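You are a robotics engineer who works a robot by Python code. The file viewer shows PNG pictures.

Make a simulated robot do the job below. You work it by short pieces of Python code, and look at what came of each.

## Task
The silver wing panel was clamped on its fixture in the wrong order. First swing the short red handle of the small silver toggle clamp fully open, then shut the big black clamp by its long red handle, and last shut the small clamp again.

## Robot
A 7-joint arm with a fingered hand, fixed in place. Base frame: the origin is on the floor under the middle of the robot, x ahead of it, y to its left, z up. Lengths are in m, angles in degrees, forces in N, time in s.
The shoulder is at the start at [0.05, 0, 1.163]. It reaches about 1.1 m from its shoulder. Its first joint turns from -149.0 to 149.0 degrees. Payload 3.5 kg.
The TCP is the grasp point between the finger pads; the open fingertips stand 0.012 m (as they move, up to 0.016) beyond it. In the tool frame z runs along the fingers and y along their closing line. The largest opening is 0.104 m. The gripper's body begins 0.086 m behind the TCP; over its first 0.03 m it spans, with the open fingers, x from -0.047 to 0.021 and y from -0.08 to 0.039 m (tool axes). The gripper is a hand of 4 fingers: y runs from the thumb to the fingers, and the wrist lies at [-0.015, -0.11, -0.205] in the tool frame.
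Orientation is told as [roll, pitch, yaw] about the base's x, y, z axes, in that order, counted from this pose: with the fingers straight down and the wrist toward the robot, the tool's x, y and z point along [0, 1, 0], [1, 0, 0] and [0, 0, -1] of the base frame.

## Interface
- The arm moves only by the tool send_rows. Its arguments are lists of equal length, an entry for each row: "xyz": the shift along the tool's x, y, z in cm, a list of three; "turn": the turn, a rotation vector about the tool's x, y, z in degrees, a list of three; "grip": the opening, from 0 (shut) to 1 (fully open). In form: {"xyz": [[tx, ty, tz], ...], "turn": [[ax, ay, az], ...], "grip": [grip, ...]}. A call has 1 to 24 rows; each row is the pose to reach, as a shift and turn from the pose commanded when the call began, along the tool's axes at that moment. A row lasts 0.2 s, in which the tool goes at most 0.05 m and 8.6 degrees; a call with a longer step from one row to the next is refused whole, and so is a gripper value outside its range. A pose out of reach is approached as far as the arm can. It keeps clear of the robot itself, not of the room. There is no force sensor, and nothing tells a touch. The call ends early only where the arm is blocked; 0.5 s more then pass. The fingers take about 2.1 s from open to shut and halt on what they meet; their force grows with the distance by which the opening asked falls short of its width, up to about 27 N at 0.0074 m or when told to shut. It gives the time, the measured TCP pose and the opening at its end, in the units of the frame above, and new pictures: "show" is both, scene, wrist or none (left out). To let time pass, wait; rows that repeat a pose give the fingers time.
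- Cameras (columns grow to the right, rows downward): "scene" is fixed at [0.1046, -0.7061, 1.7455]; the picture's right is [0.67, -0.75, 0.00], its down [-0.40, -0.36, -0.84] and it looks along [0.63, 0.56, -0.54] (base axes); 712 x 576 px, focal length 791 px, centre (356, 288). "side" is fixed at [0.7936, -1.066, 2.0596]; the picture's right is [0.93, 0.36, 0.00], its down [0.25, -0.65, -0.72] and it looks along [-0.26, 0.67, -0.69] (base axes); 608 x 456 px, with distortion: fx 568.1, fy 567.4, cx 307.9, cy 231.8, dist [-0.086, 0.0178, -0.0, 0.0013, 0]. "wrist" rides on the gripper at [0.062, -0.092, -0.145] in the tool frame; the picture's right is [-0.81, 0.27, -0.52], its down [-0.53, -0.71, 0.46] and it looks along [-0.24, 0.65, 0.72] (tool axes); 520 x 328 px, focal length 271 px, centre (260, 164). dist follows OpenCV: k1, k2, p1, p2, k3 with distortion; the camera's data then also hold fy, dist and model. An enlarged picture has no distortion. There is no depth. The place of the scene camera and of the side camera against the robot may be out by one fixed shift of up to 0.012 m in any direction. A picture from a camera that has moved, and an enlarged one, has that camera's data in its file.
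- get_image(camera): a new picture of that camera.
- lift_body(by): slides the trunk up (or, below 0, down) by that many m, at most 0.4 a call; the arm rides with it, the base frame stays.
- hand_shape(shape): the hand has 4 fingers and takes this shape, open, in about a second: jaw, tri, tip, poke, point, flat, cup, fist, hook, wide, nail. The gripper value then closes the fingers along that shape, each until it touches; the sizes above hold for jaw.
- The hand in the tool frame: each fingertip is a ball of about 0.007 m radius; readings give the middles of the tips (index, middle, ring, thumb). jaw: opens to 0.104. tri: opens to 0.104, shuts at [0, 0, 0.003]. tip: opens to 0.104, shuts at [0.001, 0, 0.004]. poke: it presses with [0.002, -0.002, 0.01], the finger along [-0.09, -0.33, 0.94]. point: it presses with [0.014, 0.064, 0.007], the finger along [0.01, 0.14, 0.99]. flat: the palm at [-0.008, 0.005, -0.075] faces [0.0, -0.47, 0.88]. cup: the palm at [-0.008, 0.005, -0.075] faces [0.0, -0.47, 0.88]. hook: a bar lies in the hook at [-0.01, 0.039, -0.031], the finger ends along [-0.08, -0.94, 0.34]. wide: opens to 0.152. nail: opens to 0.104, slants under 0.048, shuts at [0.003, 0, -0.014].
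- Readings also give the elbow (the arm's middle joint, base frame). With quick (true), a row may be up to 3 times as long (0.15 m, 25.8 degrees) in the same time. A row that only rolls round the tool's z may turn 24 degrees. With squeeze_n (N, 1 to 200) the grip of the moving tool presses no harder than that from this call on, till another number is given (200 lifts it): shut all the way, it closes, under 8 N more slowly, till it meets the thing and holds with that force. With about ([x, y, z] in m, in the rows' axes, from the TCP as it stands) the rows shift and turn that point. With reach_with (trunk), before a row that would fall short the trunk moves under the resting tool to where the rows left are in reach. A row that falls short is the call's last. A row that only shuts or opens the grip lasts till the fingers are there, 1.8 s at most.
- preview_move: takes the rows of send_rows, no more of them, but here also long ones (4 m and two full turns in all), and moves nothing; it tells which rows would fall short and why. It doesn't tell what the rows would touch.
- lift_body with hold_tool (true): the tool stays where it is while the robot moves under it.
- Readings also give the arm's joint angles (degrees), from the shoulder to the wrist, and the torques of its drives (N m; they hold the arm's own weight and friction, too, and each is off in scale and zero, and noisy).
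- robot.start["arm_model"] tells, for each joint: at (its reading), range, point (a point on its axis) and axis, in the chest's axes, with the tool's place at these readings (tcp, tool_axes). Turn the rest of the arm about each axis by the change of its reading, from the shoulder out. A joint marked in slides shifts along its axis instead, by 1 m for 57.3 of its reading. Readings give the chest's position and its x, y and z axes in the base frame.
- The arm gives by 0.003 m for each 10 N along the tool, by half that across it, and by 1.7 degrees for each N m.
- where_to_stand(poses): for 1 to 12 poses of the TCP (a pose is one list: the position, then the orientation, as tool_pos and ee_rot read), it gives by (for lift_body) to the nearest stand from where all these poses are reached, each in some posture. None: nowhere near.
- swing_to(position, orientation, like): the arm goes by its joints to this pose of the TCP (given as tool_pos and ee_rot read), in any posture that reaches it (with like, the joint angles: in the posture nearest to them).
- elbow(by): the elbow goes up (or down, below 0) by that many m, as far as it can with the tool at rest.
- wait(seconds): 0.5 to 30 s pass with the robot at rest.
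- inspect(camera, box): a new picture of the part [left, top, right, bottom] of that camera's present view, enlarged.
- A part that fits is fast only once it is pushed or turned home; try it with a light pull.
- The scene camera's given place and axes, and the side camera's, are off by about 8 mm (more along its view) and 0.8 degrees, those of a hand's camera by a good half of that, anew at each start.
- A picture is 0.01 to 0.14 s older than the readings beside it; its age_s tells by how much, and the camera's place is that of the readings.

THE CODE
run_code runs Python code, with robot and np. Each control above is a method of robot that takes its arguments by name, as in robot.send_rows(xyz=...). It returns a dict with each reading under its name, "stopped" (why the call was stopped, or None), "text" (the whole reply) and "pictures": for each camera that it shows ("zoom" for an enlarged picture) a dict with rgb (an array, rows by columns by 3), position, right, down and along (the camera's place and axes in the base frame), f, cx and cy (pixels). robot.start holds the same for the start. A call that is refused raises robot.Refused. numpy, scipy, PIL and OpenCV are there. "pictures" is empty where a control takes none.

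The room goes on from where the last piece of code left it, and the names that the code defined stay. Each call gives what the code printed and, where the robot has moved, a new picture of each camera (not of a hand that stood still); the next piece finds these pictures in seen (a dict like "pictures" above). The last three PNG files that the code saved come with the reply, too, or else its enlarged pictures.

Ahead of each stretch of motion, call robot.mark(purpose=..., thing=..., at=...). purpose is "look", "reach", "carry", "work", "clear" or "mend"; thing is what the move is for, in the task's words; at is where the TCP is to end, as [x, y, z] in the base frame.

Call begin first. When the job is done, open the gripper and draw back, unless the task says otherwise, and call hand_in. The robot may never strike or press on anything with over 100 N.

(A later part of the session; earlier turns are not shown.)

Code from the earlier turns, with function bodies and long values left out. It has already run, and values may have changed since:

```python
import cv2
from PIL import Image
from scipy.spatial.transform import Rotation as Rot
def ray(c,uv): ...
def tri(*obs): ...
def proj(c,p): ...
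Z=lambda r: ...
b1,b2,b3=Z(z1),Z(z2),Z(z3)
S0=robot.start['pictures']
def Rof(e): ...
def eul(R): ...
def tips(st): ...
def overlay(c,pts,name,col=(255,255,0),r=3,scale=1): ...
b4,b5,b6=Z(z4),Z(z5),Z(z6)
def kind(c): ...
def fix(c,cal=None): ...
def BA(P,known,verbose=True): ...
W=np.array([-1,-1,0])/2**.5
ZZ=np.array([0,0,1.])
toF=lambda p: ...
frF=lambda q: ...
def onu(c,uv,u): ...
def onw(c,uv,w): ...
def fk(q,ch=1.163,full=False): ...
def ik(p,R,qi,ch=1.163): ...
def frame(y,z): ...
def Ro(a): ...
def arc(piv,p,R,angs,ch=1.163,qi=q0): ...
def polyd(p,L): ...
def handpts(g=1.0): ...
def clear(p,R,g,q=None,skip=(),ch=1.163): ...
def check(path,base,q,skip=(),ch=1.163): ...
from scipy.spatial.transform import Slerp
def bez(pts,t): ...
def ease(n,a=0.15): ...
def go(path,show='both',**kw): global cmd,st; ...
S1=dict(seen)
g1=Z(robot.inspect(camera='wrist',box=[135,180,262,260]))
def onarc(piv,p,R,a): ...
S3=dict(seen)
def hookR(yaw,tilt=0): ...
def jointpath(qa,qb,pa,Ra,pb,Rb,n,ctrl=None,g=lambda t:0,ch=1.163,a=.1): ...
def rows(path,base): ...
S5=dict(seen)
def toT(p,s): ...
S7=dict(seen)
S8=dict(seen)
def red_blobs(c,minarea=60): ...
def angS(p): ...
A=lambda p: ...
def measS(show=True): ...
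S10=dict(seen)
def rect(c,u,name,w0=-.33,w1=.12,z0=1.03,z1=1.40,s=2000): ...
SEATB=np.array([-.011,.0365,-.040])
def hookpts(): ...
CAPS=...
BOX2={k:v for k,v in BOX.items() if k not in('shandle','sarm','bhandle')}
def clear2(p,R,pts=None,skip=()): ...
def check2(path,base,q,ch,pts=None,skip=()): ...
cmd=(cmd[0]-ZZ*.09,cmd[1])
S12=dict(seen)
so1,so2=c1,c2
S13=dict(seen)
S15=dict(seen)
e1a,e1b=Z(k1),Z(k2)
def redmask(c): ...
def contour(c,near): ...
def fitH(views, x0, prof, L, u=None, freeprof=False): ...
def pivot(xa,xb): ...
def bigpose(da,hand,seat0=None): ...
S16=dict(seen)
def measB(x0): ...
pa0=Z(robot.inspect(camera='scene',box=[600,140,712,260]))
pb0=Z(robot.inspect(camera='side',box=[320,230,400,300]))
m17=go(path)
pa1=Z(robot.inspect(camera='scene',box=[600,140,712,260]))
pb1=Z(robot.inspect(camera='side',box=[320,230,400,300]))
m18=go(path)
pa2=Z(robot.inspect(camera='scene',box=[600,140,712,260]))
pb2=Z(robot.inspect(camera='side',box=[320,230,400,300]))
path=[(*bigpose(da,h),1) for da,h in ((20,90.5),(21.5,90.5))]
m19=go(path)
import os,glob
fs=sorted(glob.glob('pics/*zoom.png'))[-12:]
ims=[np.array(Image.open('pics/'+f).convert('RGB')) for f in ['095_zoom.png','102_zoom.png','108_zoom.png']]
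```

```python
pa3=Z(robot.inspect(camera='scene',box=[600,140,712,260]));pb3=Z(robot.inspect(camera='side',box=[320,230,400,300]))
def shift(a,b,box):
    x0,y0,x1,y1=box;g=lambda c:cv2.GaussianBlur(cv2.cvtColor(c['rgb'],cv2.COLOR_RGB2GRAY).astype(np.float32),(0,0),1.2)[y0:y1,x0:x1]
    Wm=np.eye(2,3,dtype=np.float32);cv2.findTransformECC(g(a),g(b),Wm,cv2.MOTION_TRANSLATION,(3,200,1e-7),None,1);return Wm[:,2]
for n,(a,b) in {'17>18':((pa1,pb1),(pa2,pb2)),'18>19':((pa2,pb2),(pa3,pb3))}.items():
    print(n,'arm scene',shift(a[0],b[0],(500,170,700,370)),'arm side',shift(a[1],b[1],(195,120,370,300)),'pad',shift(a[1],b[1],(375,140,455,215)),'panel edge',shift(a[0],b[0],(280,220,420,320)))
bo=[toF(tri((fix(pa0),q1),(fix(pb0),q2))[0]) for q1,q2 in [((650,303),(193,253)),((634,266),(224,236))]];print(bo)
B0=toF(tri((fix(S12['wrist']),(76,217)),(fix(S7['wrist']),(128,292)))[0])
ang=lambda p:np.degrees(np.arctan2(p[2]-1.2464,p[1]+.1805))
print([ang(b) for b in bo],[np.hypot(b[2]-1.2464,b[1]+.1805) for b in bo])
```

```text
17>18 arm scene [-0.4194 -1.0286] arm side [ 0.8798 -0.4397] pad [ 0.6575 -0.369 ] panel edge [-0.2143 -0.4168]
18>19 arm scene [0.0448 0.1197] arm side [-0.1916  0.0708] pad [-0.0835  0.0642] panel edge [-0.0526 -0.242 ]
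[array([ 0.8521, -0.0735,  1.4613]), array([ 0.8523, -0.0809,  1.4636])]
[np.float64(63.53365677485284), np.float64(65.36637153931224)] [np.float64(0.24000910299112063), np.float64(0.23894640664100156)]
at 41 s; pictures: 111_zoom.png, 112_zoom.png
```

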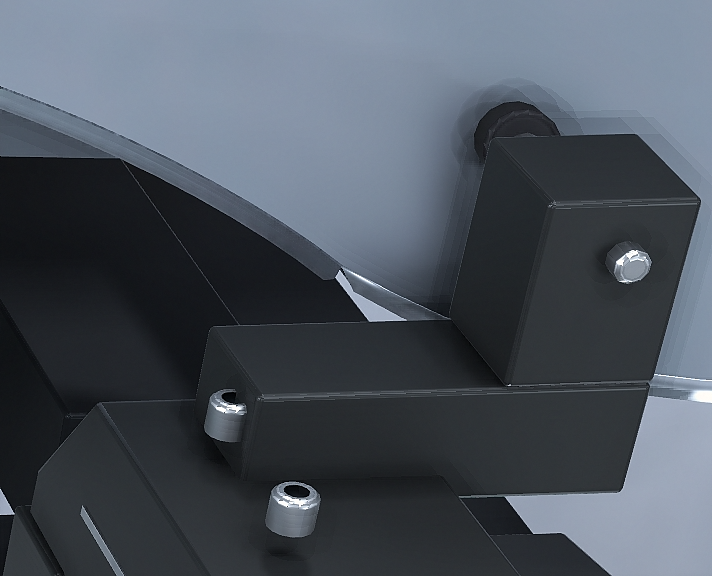

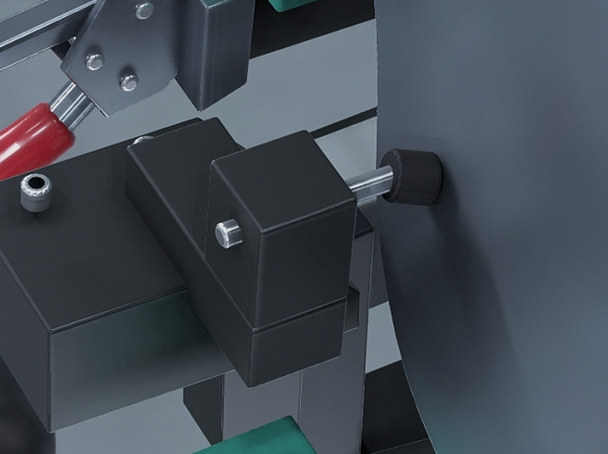

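```python
# big arm angle from the two cap screws on the head / head corners
print('start', [ang(q) for q in [onu(b5,(302,535),.786),onu(b5,(317,272),.786),onu(b4,(588,431),.796)]], onu(b5,(302,535),.786),onu(b4,(588,431),.796))
print('m15', [ang(q) for q in [onu(e1a,(513,194),.786)]],onu(e1a,(513,194),.786))
print('m15 side bar',ang(onu(e1b,(299,42),.782)),onu(e1b,(299,42),.782))
print('bolt m15',ang(onu(e1b,(161,155),.852)),onu(e1b,(161,155),.852))
print('bolt start',ang(onu(S7['wrist'],(104,315),.852)),onu(S12['wrist'],(76,215),.852),ang(onu(S12['wrist'],(76,215),.852)))
print('m16 head corner',ang(onu(pb0,(25,352),.833)),onu(pb0,(25,352),.833),'m17',ang(onu(pb1,(50,333),.833)),onu(pb1,(50,333),.833))
print('start head corner R',ang(onu(b5,(516,524),.833)),onu(b5,(516,524),.833),'m15',ang(onu(e1a,(659,187),.833)),onu(e1a,(659,187),.833))
im=np.array(Image.open('pics/052_zoom.png').convert('RGB'))
Image.fromarray(im).save('cmp.png')
c=dict(Z(robot.inspect(camera='side',box=[275,180,395,300])))
q14=onu(c,(274,92),.6903);q0_=onu(b2,(243,95),.6903);print(q14,q0_,A(q14)-A(q0_))
```

```text
start [np.float64(-8.880877310936095), np.float64(7.975687697282248), np.float64(22.816841171685855)] [0.786  0.0306 1.2134] [ 0.796  -0.05    1.3013]
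m15 [np.float64(31.081529274739168)] [0.786 0.008 1.36 ]
m15 side bar 58.670749328919136 [ 0.782  -0.1068  1.3674]
bolt m15 42.88892684625705 [ 0.852  -0.0006  1.4135]
bolt start 8.110320682924996 [0.852  0.0615 1.2628] 3.877016244536551
m16 head corner 52.37292391788135 [ 0.833  -0.0431  1.4246] m17 54.15963990150454 [ 0.833  -0.0493  1.4281]
start head corner R -8.581643247708758 [0.833  0.0318 1.2144] m15 31.127581135705725 [0.833  0.0089 1.3608]
[ 0.6903 -0.1297  1.4336] [ 0.6903 -0.1312  1.4341] 1.4448562704119094
at 41 s; pictures: cmp.png
```

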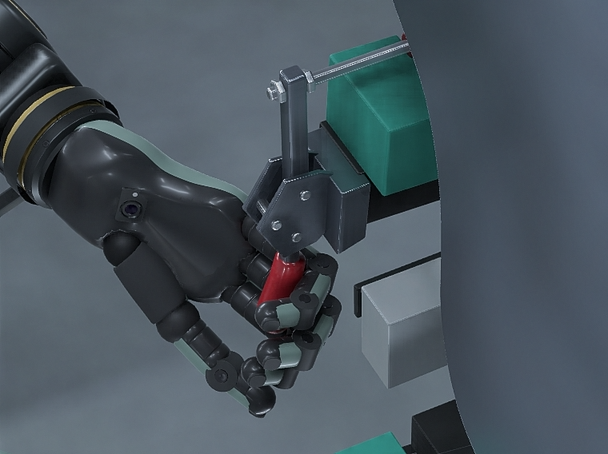

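```python
path=[(*bigpose(da,h),1) for da,h in ((23,91),(24.3,91.3),(25.5,91.5))]
print(robot.preview_move(**rows(path,cmd))['text'])
m20=go(path)
xb6=measB([.787,-.068,1.175,96])
```

```text
every row is in reach
fingertips at the last pose, as now bent (base frame): [[0.614, -0.53, 1.205], [0.632, -0.523, 1.204], [0.64, -0.505, 1.204], [0.571, -0.546, 1.185]]
t: 41.8
tool_pos: [0.6263, -0.524, 1.214]
ee_rot: [171.4, 67.9, -54.0]
grip_width: 0.0391
shape: hook
fingertips: [[0.0078, 0.0333, -0.0181], [-0.0096, 0.0345, -0.0101], [-0.0283, 0.0283, -0.0156], [0.0492, 0.0481, -0.0424]]
joint angles: [39.0, 107.2, 4.9, 4.9, -13.9, -33.2, -169.6]
joint torques: [2.79, 36.22, 13.97, 6.98, -0.54, 5.2, -0.11]
elbow: [0.4014, -0.2831, 1.2139]
joints allow a turn about the tool's z of: [0.0, -140.0]
trunk travel left (down, up): [-0.557, 0.153]
chest position: [0.002, -0.0004, 1.0729]
chest axes: [[1.0, -0.0001, -0.0017], [0.0001, 1.0, 0.0013], [0.0017, -0.0013, 1.0]]
stopped in row 3: the arm was blocked; the commanded pose is now the measured one
stopped stopped in row 3: the arm was blocked; the commanded pose is now the measured one F [ 0.8134 -0.0723  1.214 ] err(F) [ 0.0001 -0.0042 -0.0277] rot err [-1.7503  2.8573 -0.9046]
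handle [ 0.7872 -0.0691  1.1685 94.1367] 0.5802582053013317
at 42 s; pictures: scene, wrist, side, 116_zoom.png, 117_zoom.png
```

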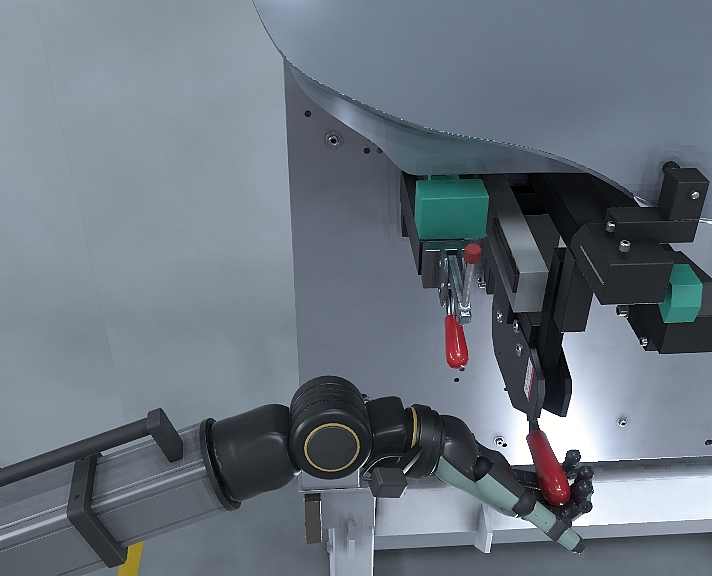

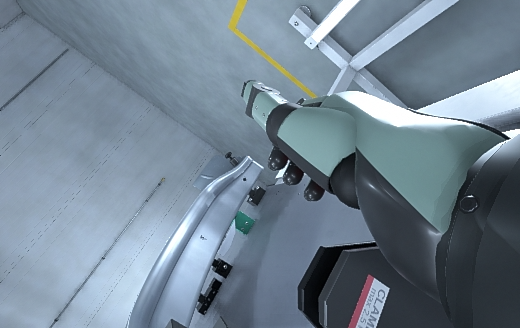

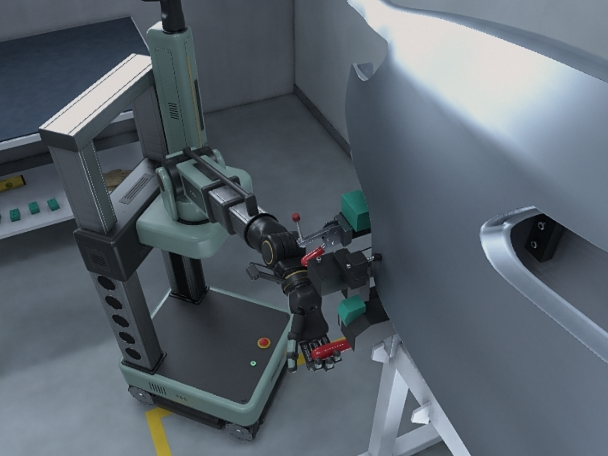

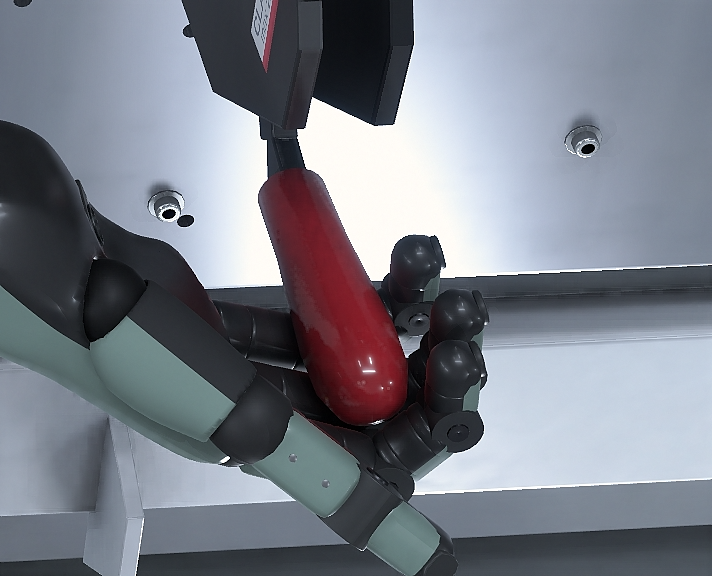

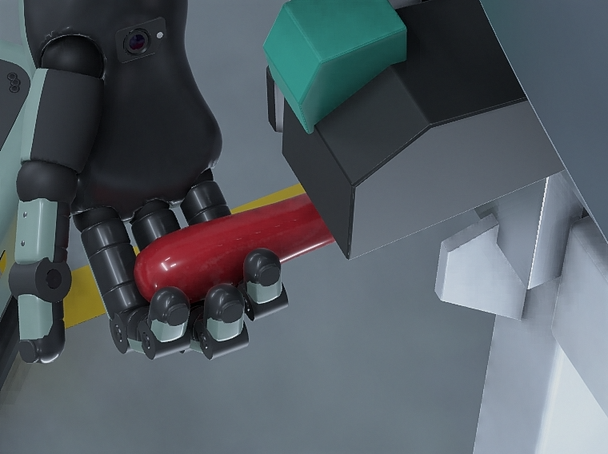

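```python
st=m20;cmd=(np.array(m20['tool_pos']),Rof(m20['ee_rot']))
L=lambda f:{'rgb':np.array(Image.open('pics/'+f+'_zoom.png').convert('RGB'))}
sc_=[L(f) for f in ['095','102','108','116']];sd_=[L(f) for f in ['096','103','109','117']]
def redness(c):
    im=c['rgb'].astype(np.float32);return np.clip((im[...,0]-.5*(im[...,1]+im[...,2]))/(im[...,0]+20)*3,0,1)
for a,b in zip(sc_,sd_):
    r=redness(a);rb=redness(b)
    # sub-pixel edge positions by area sums
    print('scene right edge',np.round(r[200:270,310:380].sum(1).mean(),2),'scene top',np.round(r[150:200,280:305].sum(0).mean(),2),'side top edge',np.round(rb[175:225,268:298].sum(0).mean(),2),'side end',np.round(rb[262:285,120:160].sum(1).mean(),2))
pa4=Z(robot.inspect(camera='scene',box=[600,140,712,260]));pb4=Z(robot.inspect(camera='side',box=[320,230,400,300]))
for n,(a,b) in {'19>20':((pa3,pb3),(pa4,pb4))}.items():
    print(n,'arm scene',shift(a[0],b[0],(500,170,700,370)),'arm side',shift(a[1],b[1],(195,120,370,300)),'pad',shift(a[1],b[1],(375,140,455,215)),'panel edge',shift(a[0],b[0],(280,220,420,320)))
wz=Z(robot.inspect(camera='wrist',box=[270,200,470,328]))
```

```text
scene right edge 30.29 scene top 26.15 side top edge 34.99 side end 21.05
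scene right edge 36.53 scene top 30.18 side top edge 34.97 side end 24.88
scene right edge 36.88 scene top 30.38 side top edge 34.93 side end 26.69
scene right edge 36.83 scene top 30.41 side top edge 34.92 side end 26.76
19>20 arm scene [-0.016  -0.0135] arm side [ 0.0226 -0.0134] pad [ 0.0511 -0.0111] panel edge [-0.0452 -0.1986]
at 42 s; pictures: 119_zoom.png, 120_zoom.png, 121_zoom.png
```

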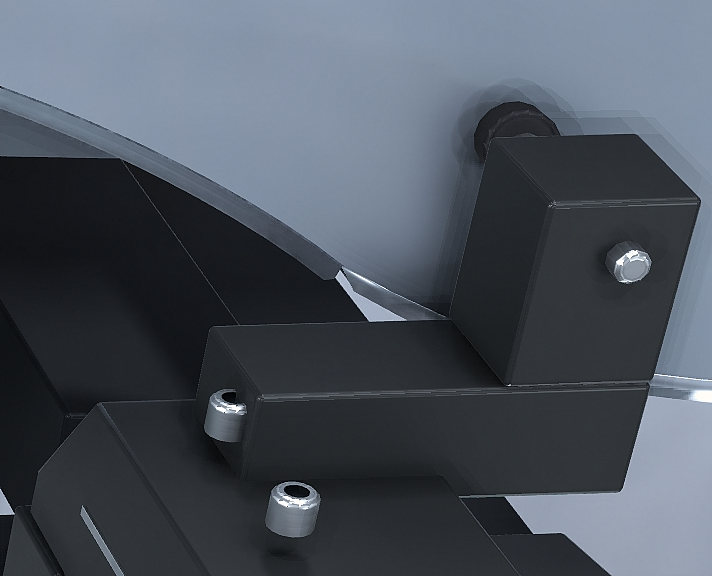

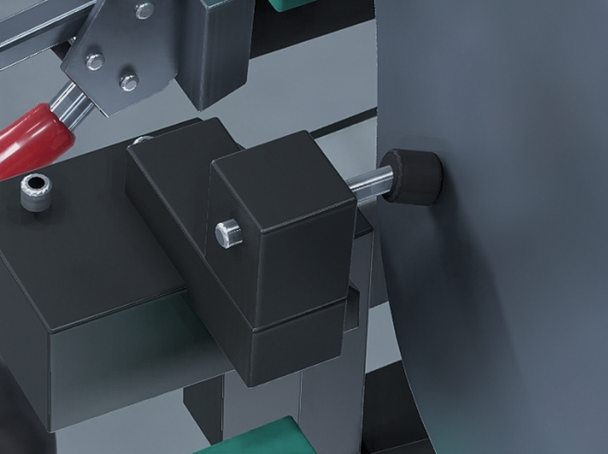

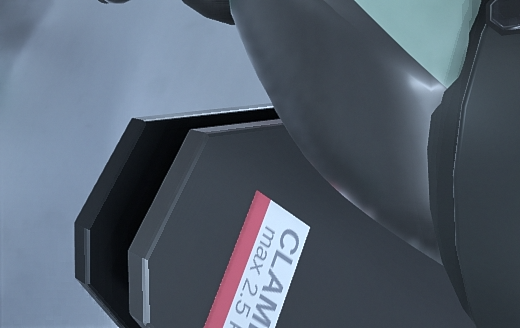

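```python
S20=dict(seen)
seq={'m1':S1,'m3':S3,'m5':S5,'m7':S7,'m8':S8,'m10':S10,'m12':S12,'m13':S13,'m15':S15,'m16':S16,'m17':m17['pictures'],'m18':m18['pictures'],'m19':m19['pictures'],'m20':S20}
for k,s in seq.items():
    o=[]
    for box in [(245,5,285,60),(330,80,420,135),(500,130,590,168),(295,105,350,160)]:
        try:o.append(np.round(shift(S0['scene'],s['scene'],box),2))
        except Exception as e:o.append(None)
    try: sd_sh=np.round(shift(S0['side'],s['side'],(470,195,600,300)),2)
    except Exception: sd_sh=None
    print(k,*o,'side',sd_sh)
xs,e=fitH([b1,b2,g1],[.69,-.147,1.289,0],[.0093,.009,.008,.0075],.032,freeprof=True);profS=xs[4:];print(xs,e)
xo,e=fitH([so1,so2],[.69,-.093,1.313,60],profS,.032);print(xo,e)
c051=dict(so1);c051['rgb']=L('051')['rgb'];c052=dict(c);c052['rgb']=L('052')['rgb']
x14,e=fitH([c051,c052],[.69,-.133,1.289,14],profS,.032);print(x14,e)
print([angS(x[:3]) for x in (xs,x14,xo)],pivot(xs,xo))
```

```text
m1 [0.77 1.43] [-0.52 -0.28] [-0.05 -0.03] [-0.09 -0.01] side [-0. -0.]
m3 [-0.94 -1.08] [-0.65 -0.27] [-0.15  0.37] [-0.08  0.02] side [-0.24  0.1 ]
m5 [-0.07  0.5 ] [-0.52 -0.3 ] [-0.17  0.41] [-0.06  0.05] side [-0.26  0.1 ]
m7 [0.59 2.22] [-1.33 -0.46] [-1.32  0.28] [-0.18  0.12] side [-0.36  0.12]
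m8 [0.83 2.45] [-1.26 -0.41] [-1.29  0.12] [-0.14  0.14] side [-0.36  0.14]
m10 [0.4  1.76] [-1.23 -0.37] [-1.12  0.22] [-0.14  0.14] side [-0.36  0.11]
m12 [3.17 5.99] [-2.26 -1.17] [-0.76  0.53] [-0.3   0.19] side [-0.35  0.12]
m13 [1.85 4.12] [-2.31 -1.13] [-0.49  0.45] [-0.26  0.25] side [-0.37  0.13]
m15 [ 6.34 11.36] [-2.25 -1.16] [2.82 1.38] [-0.3   0.19] side [-0.36  0.14]
m16 [2.6  5.42] [-2.18 -1.13] [-0.85  0.84] [-0.33  0.19] side [-0.35  0.14]
m17 [3.69 7.48] [-2.35 -1.28] [0.11 1.13] [-0.18  0.18] side None
m18 [2.13 4.79] [-2.38 -1.31] [-0.34  0.71] [-0.33  0.12] side None
m19 [-1.04 -0.98] [-2.38 -1.34] [-0.17  0.53] [-0.29  0.1 ] side None
m20 [-0.9  -0.81] [-2.3  -1.38] [0.89 1.11] [-0.3   0.09] side [-0.15  0.06]
[ 0.6893 -0.1465  1.2885 -1.0927  0.0091  0.0089  0.0079  0.0077] 0.20235300958243962
[ 0.6893 -0.0911  1.3124 60.7935] 0.2101400611152389
[ 0.6893 -0.1338  1.2889 11.6838] 0.2320880198226089
[np.float64(0.8716292464461403), np.float64(13.038569068126943), np.float64(61.0147190141658)] [-0.1387  1.3467]
at 42 s; pictures: none, as the robot has not moved
```

```python
pivS=frF([.690,-.139,1.3475]);E0=frF([.690,-.1467,1.2887])
print(toF(pivS+Ro(60.3)@(E0-pivS)))
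BACK=np.array([-.011,.0606,-.0715]);yawC=-40
RC=hookR(yawC)
def smallpose(a,out=0,gap=0):
    s=E0+ZZ*0.001-ZZ*out+W*gap
    return onarc(pivS,s-RC@BACK,RC,a)
CAPS['bh']=(np.array([.7873,-.069,1.168]),np.array([.7873,-.142,1.165]),.0125)
CAPS['sh']=(np.array([.690,-.0915,1.3124]),np.array([.690,-.122,1.33]),.009)
BOX2['bbody']=([.769,-.35,1.21],[.805,-.11,1.30]);BOX2['bhead']=([.781,-.2,1.30],[.87,-.04,1.48])
p0,R0c=cmd
pre3,Rpre3=smallpose(60.3,out=.05,gap=.004)
sl=Slerp([0,1],Rot.from_matrix([R0c,Rpre3]))
p1=p0+frF([.001,.004,-.012]);p2=p0+frF([.001,.03,-.018]);p3=p0+frF([-.002,.062,-.017])
pT=[(p1,R0c,1),(p2,R0c,1),(p3,R0c,1)]
for t in (.14,.28,.42,.56,.69,.81,.91,.97,1):
    pT.append((bez([p3,p3+frF([-.03,.06,.005]),pre3+frF([0,.035,-.03]),pre3],t),sl(t).as_matrix(),1))
q=check2(pT,cmd,st['joint angles'],1.072)
print()
pIn=[(*smallpose(60.3,out=o,gap=.004),1) for o in (.035,.018,.005,0)]
q=check2(pIn,(pre3,Rpre3),q,1.072)
print()
q=check2([(*smallpose(a),1) for a in (55,45,30,15,0,-8)],pIn[-1][:2],q,1.072,skip=('sh','sarm','sspin'))
```

```text
[ 0.69   -0.0917  1.3117]
[ 0.814 -0.068  1.202] 0.013 0.0 [  39.  106.    5.    5.  -14.  -32. -169.] 0.0 [(0.0037, 'bh', 35), (0.0386, 'bbody', 35)]
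[ 0.814 -0.042  1.196] 0.027 0.0 [  42.  105.    5.    5.  -11.  -31. -172.] 0.26 [(0.005, 'bh', 35), (0.0567, 'bbody', 43)]
[ 0.811 -0.01   1.197] 0.032 0.0 [  44.  105.    5.    5.  -11.  -30. -172.] 1.04 [(0.0184, 'bh', 35), (0.0776, 'bbody', 43)]
[0.796 0.011 1.206] 0.028 5.2 [  46.  106.    4.    4.   -6.  -28. -172.] 1.1 [(0.0306, 'bh', 35), (0.0907, 'bbody', 35)]
[0.778 0.025 1.226] 0.031 5.2 [  48.  107.    4.    4.   -1.  -28. -172.] 1.02 [(0.0393, 'bh', 30), (0.0959, 'bbody', 35)]
[0.758 0.033 1.254] 0.035 5.2 [  49.  110.    4.    4.    3.  -28. -172.] 0.74 [(0.0528, 'bh', 27), (0.0778, 'bhead', 35)]
[0.739 0.035 1.286] 0.037 5.2 [  50.  113.    3.    3.    8.  -29. -172.] 0.23 [(0.0583, 'bhead', 35), (0.0739, 'bh', 27)]
[0.724 0.031 1.315] 0.033 4.9 [  50.  116.    3.    3.    9.  -29. -168.] 0.0 [(0.0492, 'bhead', 31), (0.0645, 'sh', 42)]
[0.713 0.025 1.339] 0.027 4.5 [  49.  118.    3.    3.    6.  -29. -162.] 0.0 [(0.0473, 'bhead', 31), (0.0478, 'sh', 42)]
[0.708 0.017 1.355] 0.019 3.7 [  47.  120.    3.    3.    2.  -29. -155.] 0.0 [(0.0331, 'sh', 26), (0.0483, 'sspin', 42)]
[0.706 0.011 1.363] 0.01 2.2 [  46.  120.    3.    3.   -0.  -28. -151.] 0.0 [(0.0245, 'sh', 26), (0.0369, 'sspin', 26)]
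[0.706 0.008 1.366] 0.004 1.1 [  46.  120.    3.    3.   -1.  -28. -149.] 0.0 [(0.0206, 'sh', 26), (0.0314, 'sspin', 26)]

[ 0.706 -0.005  1.373] 0.015 0.0 [  44.  121.    3.    3.   -5.  -29. -146.] 0.0 [(0.0095, 'sh', 26), (0.0174, 'sspin', 26)]
[ 0.706 -0.02   1.382] 0.017 0.0 [  42.  122.    3.    3.   -9.  -29. -143.] 0.0 [(0.0036, 'sspin', 26), (0.0038, 'sh', 26)]
[ 0.706 -0.031  1.388] 0.013 0.0 [  41.  122.    4.    4.  -11.  -30. -141.] 0.0 [(-0.0016, 'sspin', 26), (0.0037, 'sh', 26)]
[ 0.706 -0.035  1.39 ] 0.005 0.0 [  40.  123.    4.    4.  -12.  -31. -140.] 0.0 [(-0.001, 'sspin', 26), (0.0037, 'sh', 26)]

[ 0.706 -0.034  1.377] 0.013 5.3 [  40.  122.    4.    4.  -14.  -30. -133.] 0.0 [(0.0114, 'sbody', 26), (0.0402, 'sbr', 42)]
[ 0.706 -0.03   1.359] 0.019 10.0 [  40.  121.    3.    3.  -15.  -29. -122.] 0.0 [(0.0103, 'sbody', 26), (0.0383, 'sbr', 42)]
[ 0.706 -0.031  1.33 ] 0.028 15.0 [  39.  119.    3.    3.  -18.  -29. -104.] 0.0 [(0.0115, 'sbody', 25), (0.0348, 'sbr', 42)]
[ 0.706 -0.039  1.303] 0.028 15.0 [ 38. 118.   3.   3. -21. -28. -86.] 0.0 [(0.0153, 'sbody', 42), (0.0307, 'sbr', 42)]
[ 0.706 -0.054  1.279] 0.028 15.0 [ 36. 116.   3.   3. -25. -29. -68.] 0.0 [(0.0184, 'sbody', 42), (0.0261, 'sbr', 42)]
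[ 0.706 -0.065  1.268] 0.015 8.0 [ 35. 116.   3.   3. -27. -29. -58.] 0.0 [(0.0195, 'sbody', 42), (0.0236, 'sbr', 42)]
at 42 s; pictures: none, as the robot has not moved
```

```python
CAPS['sspin']=(np.array([.690,-.0857,1.358]),np.array([.690,-.0735,1.43]),.0055)
s0=p0+R0c@SEATB;s1=pre3+Rpre3@SEATB
Rm=Ro(76)@hookR(-24)
sl=Slerp([0,.3,1],Rot.from_matrix([R0c,Rm,Rpre3]))
sp=[s0+frF([.001,.003,-.013]),s0+frF([.001,.028,-.022]),s0+frF([-.003,.06,-.022])]
rt=[.04,.17,.3]
for t in (.14,.28,.42,.56,.69,.81,.91,.97,1):
    sp.append(bez([sp[2],sp[2]+frF([-.03,.06,.005]),s1+frF([0,.035,-.03]),s1],t));rt.append(.3+.7*t)
pT=[(s-sl(t).as_matrix()@SEATB,sl(t).as_matrix(),1) for s,t in zip(sp,rt)]
q=check2(pT,cmd,st['joint angles'],1.072)
print(robot.preview_move(**rows(pT,cmd))['text'])
```

```text
[ 0.814 -0.067  1.201] 0.014 2.3 [  40.  106.    5.    5.  -12.  -31. -169.] 0.0 [(0.0036, 'bh', 35), (0.0386, 'bbody', 35)]
[ 0.813 -0.036  1.19 ] 0.033 7.5 [  43.  104.    5.    5.   -1.  -28. -172.] 0.0 [(0.0048, 'bh', 35), (0.0574, 'bbody', 35)]
[0.809 0.002 1.188] 0.038 7.5 [  47.  104.    5.    5.    7.  -27. -172.] 0.69 [(0.0195, 'bh', 35), (0.0814, 'bbody', 35)]
[0.793 0.024 1.198] 0.029 3.1 [  49.  105.    4.    4.    9.  -26. -172.] 0.91 [(0.0318, 'bh', 30), (0.0953, 'bbody', 35)]
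[0.775 0.036 1.22 ] 0.031 3.1 [  50.  107.    4.    4.   11.  -26. -172.] 0.84 [(0.0391, 'bh', 29), (0.099, 'bbody', 31)]
[0.756 0.041 1.249] 0.035 3.1 [  51.  110.    3.    3.   14.  -27. -172.] 0.51 [(0.0524, 'bh', 27), (0.0786, 'bhead', 35)]
[0.739 0.039 1.283] 0.038 3.1 [  51.  113.    3.    3.   16.  -28. -172.] 0.0 [(0.0583, 'bhead', 35), (0.0746, 'bh', 27)]
[0.725 0.033 1.314] 0.035 2.9 [  50.  116.    3.    3.   12.  -28. -166.] 0.0 [(0.0464, 'bhead', 31), (0.061, 'sh', 42)]
[0.714 0.025 1.339] 0.028 2.7 [  49.  118.    3.    3.    7.  -29. -160.] 0.0 [(0.0446, 'sh', 42), (0.0457, 'bhead', 31)]
[0.708 0.016 1.356] 0.019 2.2 [  47.  120.    3.    3.    3.  -28. -154.] 0.0 [(0.031, 'sh', 26), (0.0473, 'bhead', 19)]
[0.706 0.011 1.363] 0.009 1.3 [  46.  120.    3.    3.    0.  -28. -151.] 0.0 [(0.0238, 'sh', 26), (0.0403, 'sarm', 35)]
[0.706 0.008 1.366] 0.004 0.7 [  46.  120.    3.    3.   -1.  -28. -149.] 0.0 [(0.0206, 'sh', 26), (0.0368, 'sarm', 35)]
would fall short: row 3, 4, 5 (row 3: joint 7 at its end (1 is at the shoulder); short by 0.021 m and 4.0 degrees; another posture of the arm reaches the last pose; with reach_with the robot looks for a place from which the rows are in reach)
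fingertips at the last pose, as now bent (base frame): [[0.503, -0.507, 1.34], [0.517, -0.501, 1.352], [0.522, -0.485, 1.363], [0.481, -0.514, 1.295]]
at 42 s; pictures: scene, wrist, side
```

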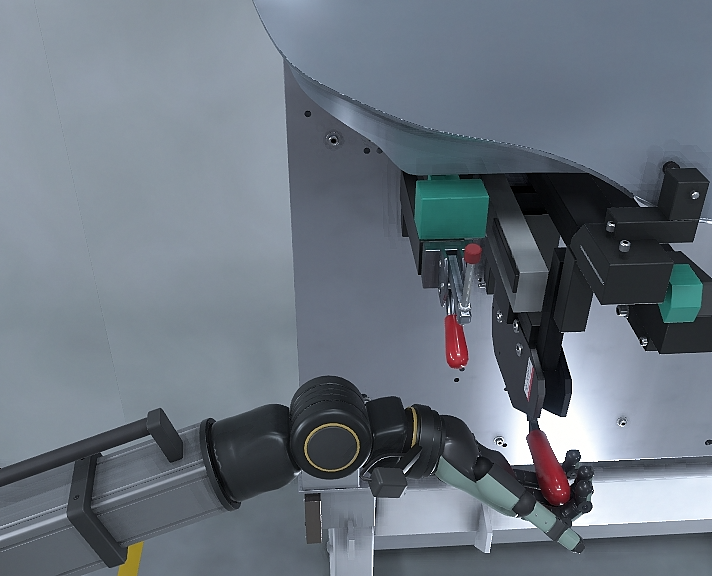

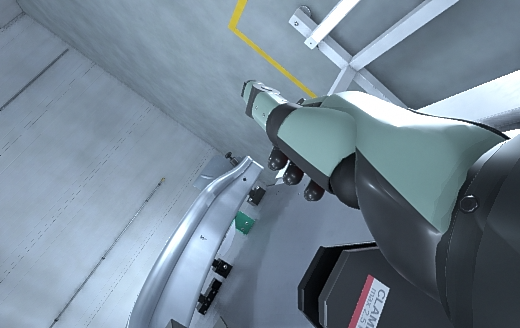

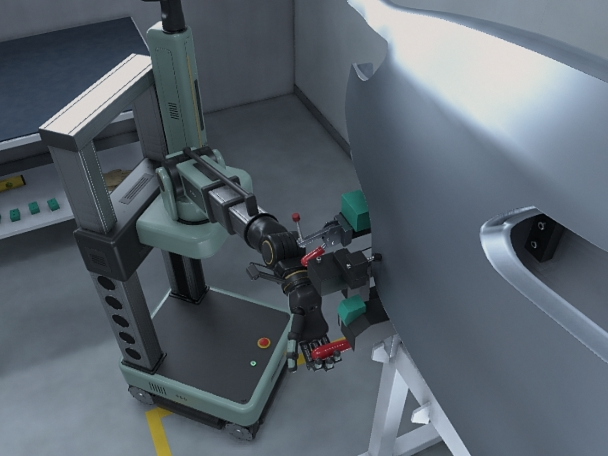

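```python
Rm=Ro(58)@hookR(-31)
sl=Slerp([0,.45,1],Rot.from_matrix([R0c,Rm,Rpre3]))
ctrl=[s0,s0+frF([.006,.012,-.075]),s0+frF([-.11,.055,-.04]),s1+frF([0,.04,-.06]),s1]
ts=ease(14,.15)
pT=[(bez(ctrl,t)-sl(t).as_matrix()@SEATB,sl(t).as_matrix(),1) for t in ts]
q=check2(pT,cmd,st['joint angles'],1.072)
print(robot.preview_move(**rows(pT,cmd))['text'])
```

```text
[ 0.813 -0.068  1.203] 0.012 3.1 [  39.  106.    5.    5.  -13.  -31. -167.] 0.0 [(0.0026, 'bh', 35), (0.0355, 'bbody', 35)]
[ 0.806 -0.057  1.188] 0.02 6.0 [  41.  104.    5.    5.   -9.  -27. -165.] 0.0 [(0.0003, 'bh', 35), (0.0496, 'bbody', 35)]
[ 0.795 -0.045  1.178] 0.019 6.3 [  42.  103.    4.    4.   -5.  -24. -163.] 0.0 [(-0.0018, 'bh', 35), (0.0588, 'bbody', 35)]
[ 0.78  -0.031  1.175] 0.02 6.3 [  43.  102.    4.    4.    1.  -22. -163.] 0.0 [(-0.0029, 'bh', 35), (0.0633, 'bbody', 35)]
[ 0.765 -0.018  1.179] 0.021 6.3 [  45.  103.    3.    3.    7.  -20. -163.] 0.0 [(0.0044, 'bh', 35), (0.0648, 'bbody', 35)]
[ 0.75  -0.004  1.188] 0.022 6.3 [  46.  103.    3.    3.   13.  -20. -163.] 0.0 [(0.0132, 'bh', 31), (0.0676, 'bbody', 34)]
[0.736 0.006 1.204] 0.024 2.4 [  47.  105.    2.    2.   15.  -20. -163.] 0.0 [(0.026, 'bh', 31), (0.068, 'bbody', 31)]
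[0.725 0.014 1.227] 0.026 1.3 [  48.  108.    2.    2.   14.  -21. -162.] 0.0 [(0.0443, 'bh', 31), (0.0712, 'bbody', 31)]
[0.717 0.02  1.252] 0.027 1.3 [  49.  110.    2.    2.   13.  -23. -161.] 0.0 [(0.0633, 'bh', 17), (0.0782, 'bbody', 30)]
[0.712 0.023 1.279] 0.028 1.3 [  49.  113.    2.    2.   11.  -24. -159.] 0.0 [(0.0675, 'bhead', 34), (0.0738, 'sh', 35)]
[0.708 0.024 1.307] 0.028 1.3 [  49.  116.    3.    3.    9.  -26. -157.] 0.0 [(0.0557, 'bhead', 31), (0.0581, 'sh', 42)]
[0.707 0.021 1.333] 0.027 1.3 [  48.  118.    3.    3.    5.  -27. -154.] 0.0 [(0.0408, 'sh', 26), (0.0506, 'bhead', 31)]
[0.706 0.014 1.356] 0.024 1.3 [  47.  120.    3.    3.    1.  -28. -151.] 0.0 [(0.0265, 'sh', 26), (0.0446, 'sarm', 35)]
[0.706 0.008 1.366] 0.011 0.6 [  46.  120.    3.    3.   -1.  -28. -149.] 0.0 [(0.0206, 'sh', 26), (0.0368, 'sarm', 35)]
every row is in reach
fingertips at the last pose, as now bent (base frame): [[0.503, -0.507, 1.34], [0.517, -0.501, 1.352], [0.522, -0.485, 1.363], [0.481, -0.514, 1.295]]
at 42 s; pictures: scene, wrist, side
```

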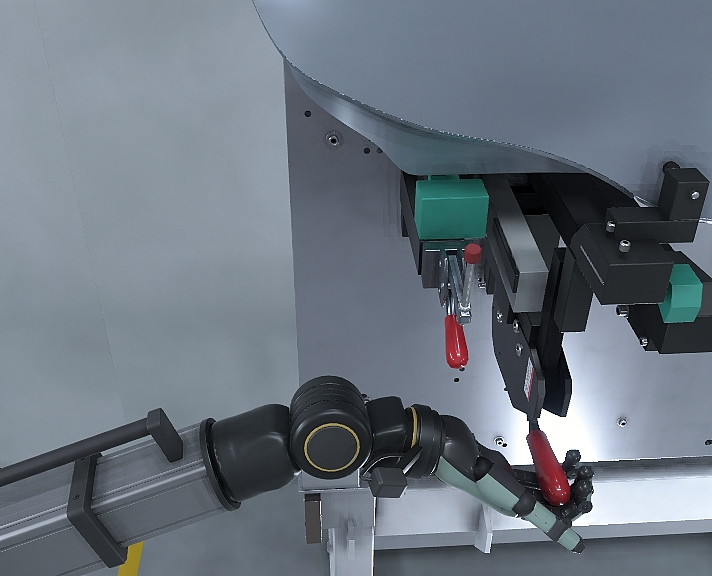

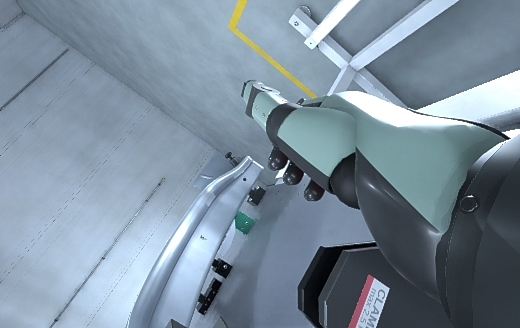

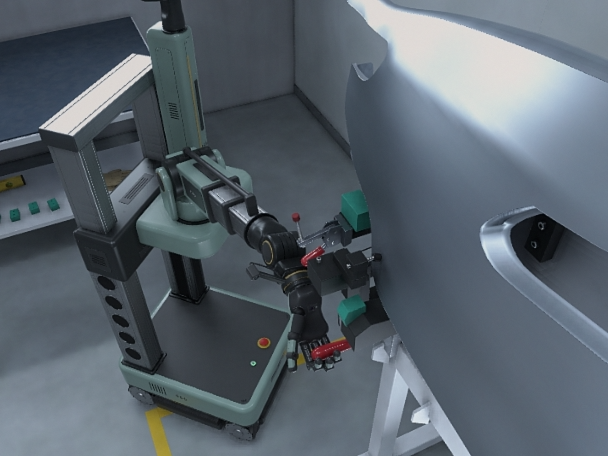

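```python
ctrl=[s0,s0+frF([.016,.008,-.105]),s0+frF([-.085,.06,-.075]),s1+frF([0,.045,-.07]),s1]
ts=ease(15,.15)
pT=[(bez(ctrl,t)-sl(t).as_matrix()@SEATB,sl(t).as_matrix(),1) for t in ts]
q=check2(pT,cmd,st['joint angles'],1.072)
pv=robot.preview_move(**rows(pT,cmd))['text'];print(pv)
print('model tips',tips({'ee_rot':eul(pT[-1][1]),'tool_pos':pT[-1][0],'fingertips':m20['fingertips']}))
```

```text
[ 0.814 -0.069  1.2  ] 0.014 2.8 [  39.  105.    5.    5.  -13.  -31. -167.] 0.0 [(0.004, 'bh', 35), (0.0384, 'bbody', 35)]
[ 0.812 -0.06   1.179] 0.023 5.4 [  40.  103.    5.    5.  -11.  -27. -165.] 0.0 [(0.01, 'bh', 35), (0.0577, 'bbody', 35)]
[ 0.804 -0.048  1.163] 0.021 5.9 [  42.  101.    4.    4.   -6.  -23. -163.] 0.0 [(0.0162, 'bh', 35), (0.072, 'bbody', 35)]
[ 0.794 -0.036  1.155] 0.019 5.9 [  43.  100.    4.    4.   -1.  -20. -163.] 0.0 [(0.0179, 'bh', 35), (0.0801, 'bbody', 35)]
[ 0.781 -0.022  1.154] 0.018 5.9 [  44.  100.    3.    3.    6.  -18. -164.] 0.0 [(0.0157, 'bh', 35), (0.083, 'bbody', 35)]
[ 0.768 -0.009  1.16 ] 0.02 5.9 [  46.  100.    3.    3.   13.  -17. -165.] 0.0 [(0.0157, 'bh', 35), (0.0823, 'bbody', 35)]
[0.755 0.004 1.172] 0.022 4.8 [  47.  101.    3.    3.   19.  -17. -166.] 0.0 [(0.0198, 'bh', 33), (0.0809, 'bbody', 35)]
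[0.742 0.012 1.192] 0.025 1.2 [  48.  103.    3.    3.   18.  -18. -166.] 0.0 [(0.0243, 'bh', 31), (0.0781, 'bbody', 31)]
[0.732 0.019 1.217] 0.028 1.2 [  49.  106.    2.    2.   17.  -20. -164.] 0.0 [(0.0386, 'bh', 31), (0.0762, 'bbody', 31)]
[0.723 0.024 1.244] 0.03 1.2 [  49.  109.    2.    2.   15.  -21. -163.] 0.0 [(0.0579, 'bh', 29), (0.0792, 'bbody', 29)]
[0.716 0.027 1.274] 0.03 1.2 [  49.  112.    2.    2.   12.  -23. -160.] 0.0 [(0.0676, 'bhead', 35), (0.0756, 'bh', 15)]
[0.711 0.026 1.304] 0.03 1.2 [  49.  115.    3.    3.    9.  -25. -158.] 0.0 [(0.0546, 'bhead', 31), (0.06, 'sh', 42)]
[0.708 0.022 1.332] 0.029 1.2 [  48.  118.    3.    3.    5.  -26. -154.] 0.0 [(0.0421, 'sh', 26), (0.0495, 'bhead', 31)]
[0.706 0.014 1.355] 0.025 1.1 [  47.  120.    3.    3.    1.  -27. -151.] 0.0 [(0.0268, 'sh', 26), (0.0451, 'sarm', 35)]
[0.706 0.008 1.366] 0.012 0.6 [  46.  120.    3.    3.   -1.  -28. -149.] 0.0 [(0.0206, 'sh', 26), (0.0368, 'sarm', 35)]
every row is in reach
fingertips at the last pose, as now bent (base frame): [[0.503, -0.507, 1.34], [0.517, -0.501, 1.352], [0.522, -0.485, 1.363], [0.481, -0.514, 1.295]]
model tips [[ 0.5069 -0.5019  1.3295]
 [ 0.521  -0.4976  1.3418]
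 [ 0.5262 -0.4808  1.3522]
 [ 0.4845 -0.5115  1.2856]]
at 42 s; pictures: scene, wrist, side
```

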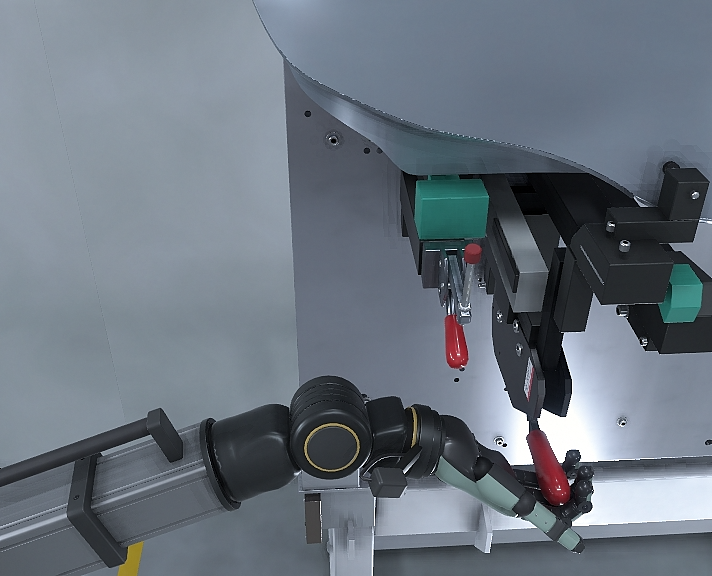

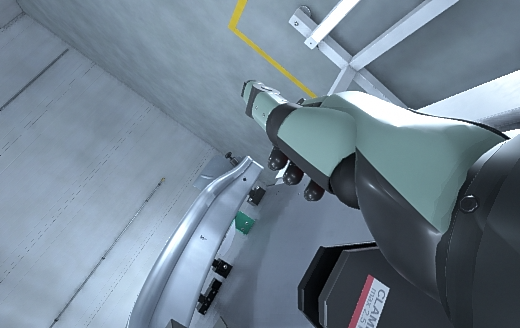

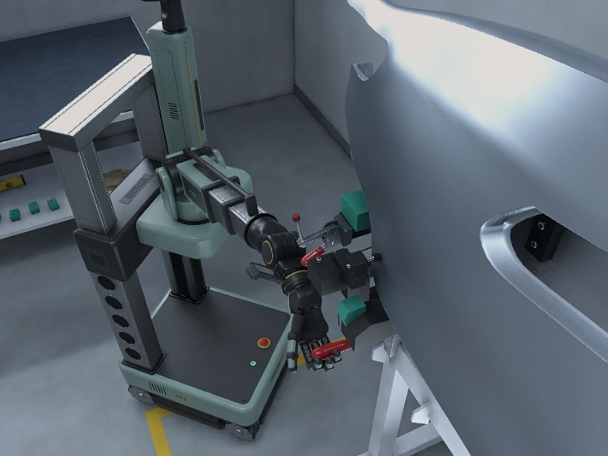

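```python
import re,ast
def pvtips(xyz):
    t=robot.preview_move(xyz=[xyz],turn=[[0,0,0]],grip=[1])['text']
    return np.array(ast.literal_eval(re.search(r'base frame\): (\[\[.*\]\])',t).group(1)))
ft=np.array(m20['fingertips']);Aq=[];Bq=[]
for d in ([0,0,0],[20,0,0],[-20,0,0],[0,20,0],[0,-20,0],[0,0,20],[0,0,-20]):
    Aq+=list(ft+np.array(d)/100);Bq+=list(pvtips(d))
Aq,Bq=np.array(Aq),np.array(Bq)
Rc=Rot.align_vectors(Bq-Bq.mean(0),Aq-Aq.mean(0))[0].as_matrix();pc=Bq.mean(0)-Rc@Aq.mean(0)
print(np.abs(Aq@Rc.T+pc-Bq).max(),toF(pc-cmd[0]),Rot.from_matrix(Rc@cmd[1].T).as_rotvec(degrees=True))
cmd=(pc,Rc)
q=check2(pT,cmd,st['joint angles'],1.072)
print(robot.preview_move(**rows(pT,cmd))['text'])
```

```text
0.0011949662130654737 [-0.0027  0.0026  0.0089] [1.5119 0.2483 0.4451]
[ 0.814 -0.069  1.2  ] 0.023 2.7 [  39.  105.    5.    5.  -13.  -31. -167.] 0.0 [(0.004, 'bh', 35), (0.0384, 'bbody', 35)]
[ 0.812 -0.06   1.179] 0.023 5.4 [  40.  103.    5.    5.  -11.  -27. -165.] 0.0 [(0.01, 'bh', 35), (0.0577, 'bbody', 35)]
[ 0.804 -0.048  1.163] 0.021 5.9 [  42.  101.    4.    4.   -6.  -23. -163.] 0.0 [(0.0162, 'bh', 35), (0.072, 'bbody', 35)]
[ 0.794 -0.036  1.155] 0.019 5.9 [  43.  100.    4.    4.   -1.  -20. -163.] 0.0 [(0.0179, 'bh', 35), (0.0801, 'bbody', 35)]
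[ 0.781 -0.022  1.154] 0.018 5.9 [  44.  100.    3.    3.    6.  -18. -164.] 0.0 [(0.0157, 'bh', 35), (0.083, 'bbody', 35)]
[ 0.768 -0.009  1.16 ] 0.02 5.9 [  46.  100.    3.    3.   13.  -17. -165.] 0.0 [(0.0157, 'bh', 35), (0.0823, 'bbody', 35)]
[0.755 0.004 1.172] 0.022 4.8 [  47.  101.    3.    3.   19.  -17. -166.] 0.0 [(0.0198, 'bh', 33), (0.0809, 'bbody', 35)]
[0.742 0.012 1.192] 0.025 1.2 [  48.  103.    3.    3.   18.  -18. -166.] 0.0 [(0.0243, 'bh', 31), (0.0781, 'bbody', 31)]
[0.732 0.019 1.217] 0.028 1.2 [  49.  106.    2.    2.   17.  -20. -164.] 0.0 [(0.0386, 'bh', 31), (0.0762, 'bbody', 31)]
[0.723 0.024 1.244] 0.03 1.2 [  49.  109.    2.    2.   15.  -21. -163.] 0.0 [(0.0579, 'bh', 29), (0.0792, 'bbody', 29)]
[0.716 0.027 1.274] 0.03 1.2 [  49.  112.    2.    2.   12.  -23. -160.] 0.0 [(0.0676, 'bhead', 35), (0.0756, 'bh', 15)]
[0.711 0.026 1.304] 0.03 1.2 [  49.  115.    3.    3.    9.  -25. -158.] 0.0 [(0.0546, 'bhead', 31), (0.06, 'sh', 42)]
[0.708 0.022 1.332] 0.029 1.2 [  48.  118.    3.    3.    5.  -26. -154.] 0.0 [(0.0421, 'sh', 26), (0.0495, 'bhead', 31)]
[0.706 0.014 1.355] 0.025 1.1 [  47.  120.    3.    3.    1.  -27. -151.] 0.0 [(0.0268, 'sh', 26), (0.0451, 'sarm', 35)]
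[0.706 0.008 1.366] 0.012 0.6 [  46.  120.    3.    3.   -1.  -28. -149.] 0.0 [(0.0206, 'sh', 26), (0.0368, 'sarm', 35)]
every row is in reach
fingertips at the last pose, as now bent (base frame): [[0.507, -0.503, 1.33], [0.521, -0.497, 1.342], [0.525, -0.481, 1.353], [0.484, -0.511, 1.285]]
at 42 s; pictures: scene, wrist, side
```

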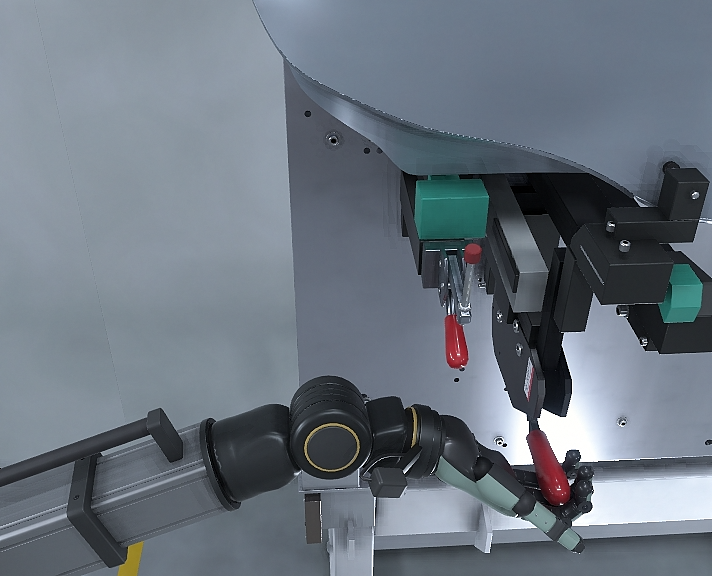

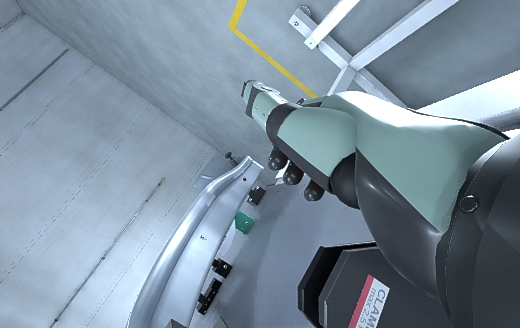

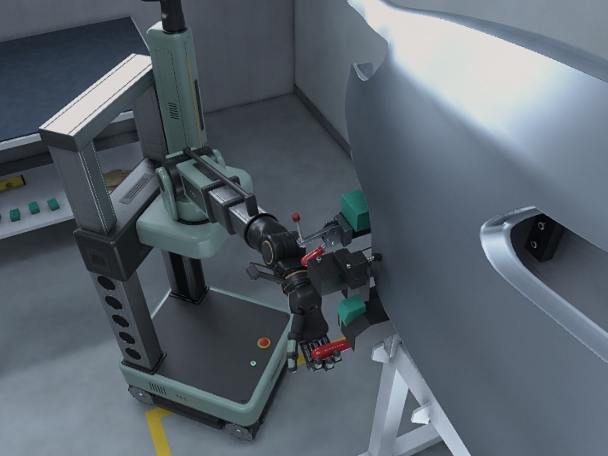

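```python
robot.mark(purpose='reach',thing='short red handle of the small silver toggle clamp',at=smallpose(60.3,gap=.004)[0].tolist())
m21=go(pT)
ca=Z(robot.inspect(camera='scene',box=[470,380,640,550]));cb=Z(robot.inspect(camera='side',box=[290,300,400,390]))
r=redness(ca);print('scene right edge',np.round(r[200:270,310:380].sum(1).mean(),2),'scene top',np.round(r[150:200,280:305].sum(0).mean(),2))
pa5=Z(robot.inspect(camera='scene',box=[600,140,712,260]));pb5=Z(robot.inspect(camera='side',box=[320,230,400,300]))
print('arm',shift(pa4,pa5,(500,170,700,370)),shift(pb4,pb5,(195,120,370,300)))
n1=Z(robot.inspect(camera='scene',box=[370,230,570,480]));n2=Z(robot.inspect(camera='side',box=[240,190,370,310]))
```

```text
t: 45.4
tool_pos: [0.4927, -0.5046, 1.3651]
ee_rot: [-138.3, 41.6, -14.5]
grip_width: 0.0398
shape: hook
fingertips: [[0.0078, 0.0333, -0.0181], [-0.0093, 0.0357, -0.0095], [-0.0282, 0.0309, -0.0156], [0.0492, 0.0481, -0.0424]]
joint angles: [45.9, 120.5, 3.2, 3.2, -1.7, -27.9, -148.8]
joint torques: [-1.04, 14.82, 26.07, 13.04, 0.16, 1.49, -0.14]
elbow: [0.2977, -0.2539, 1.2797]
joints allow a turn about the tool's z of: [20.0, -140.0]
trunk travel left (down, up): [-0.557, 0.153]
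chest position: [-0.0006, 0.0006, 1.071]
chest axes: [[1.0, 0.0, 0.0007], [0.0, 1.0, 0.0001], [-0.0007, -0.0001, 1.0]]
stopped None F [0.7052 0.0084 1.3651] err(F) [-0.0006  0.0003 -0.0006] rot err [ 0.1319  0.0543 -0.1369]
scene right edge 37.36 scene top 30.74
arm [-0.023  -0.0194] [ 0.0299 -0.0128]
at 45 s; pictures: scene, wrist, side, 141_zoom.png, 142_zoom.png, 143_zoom.png
```

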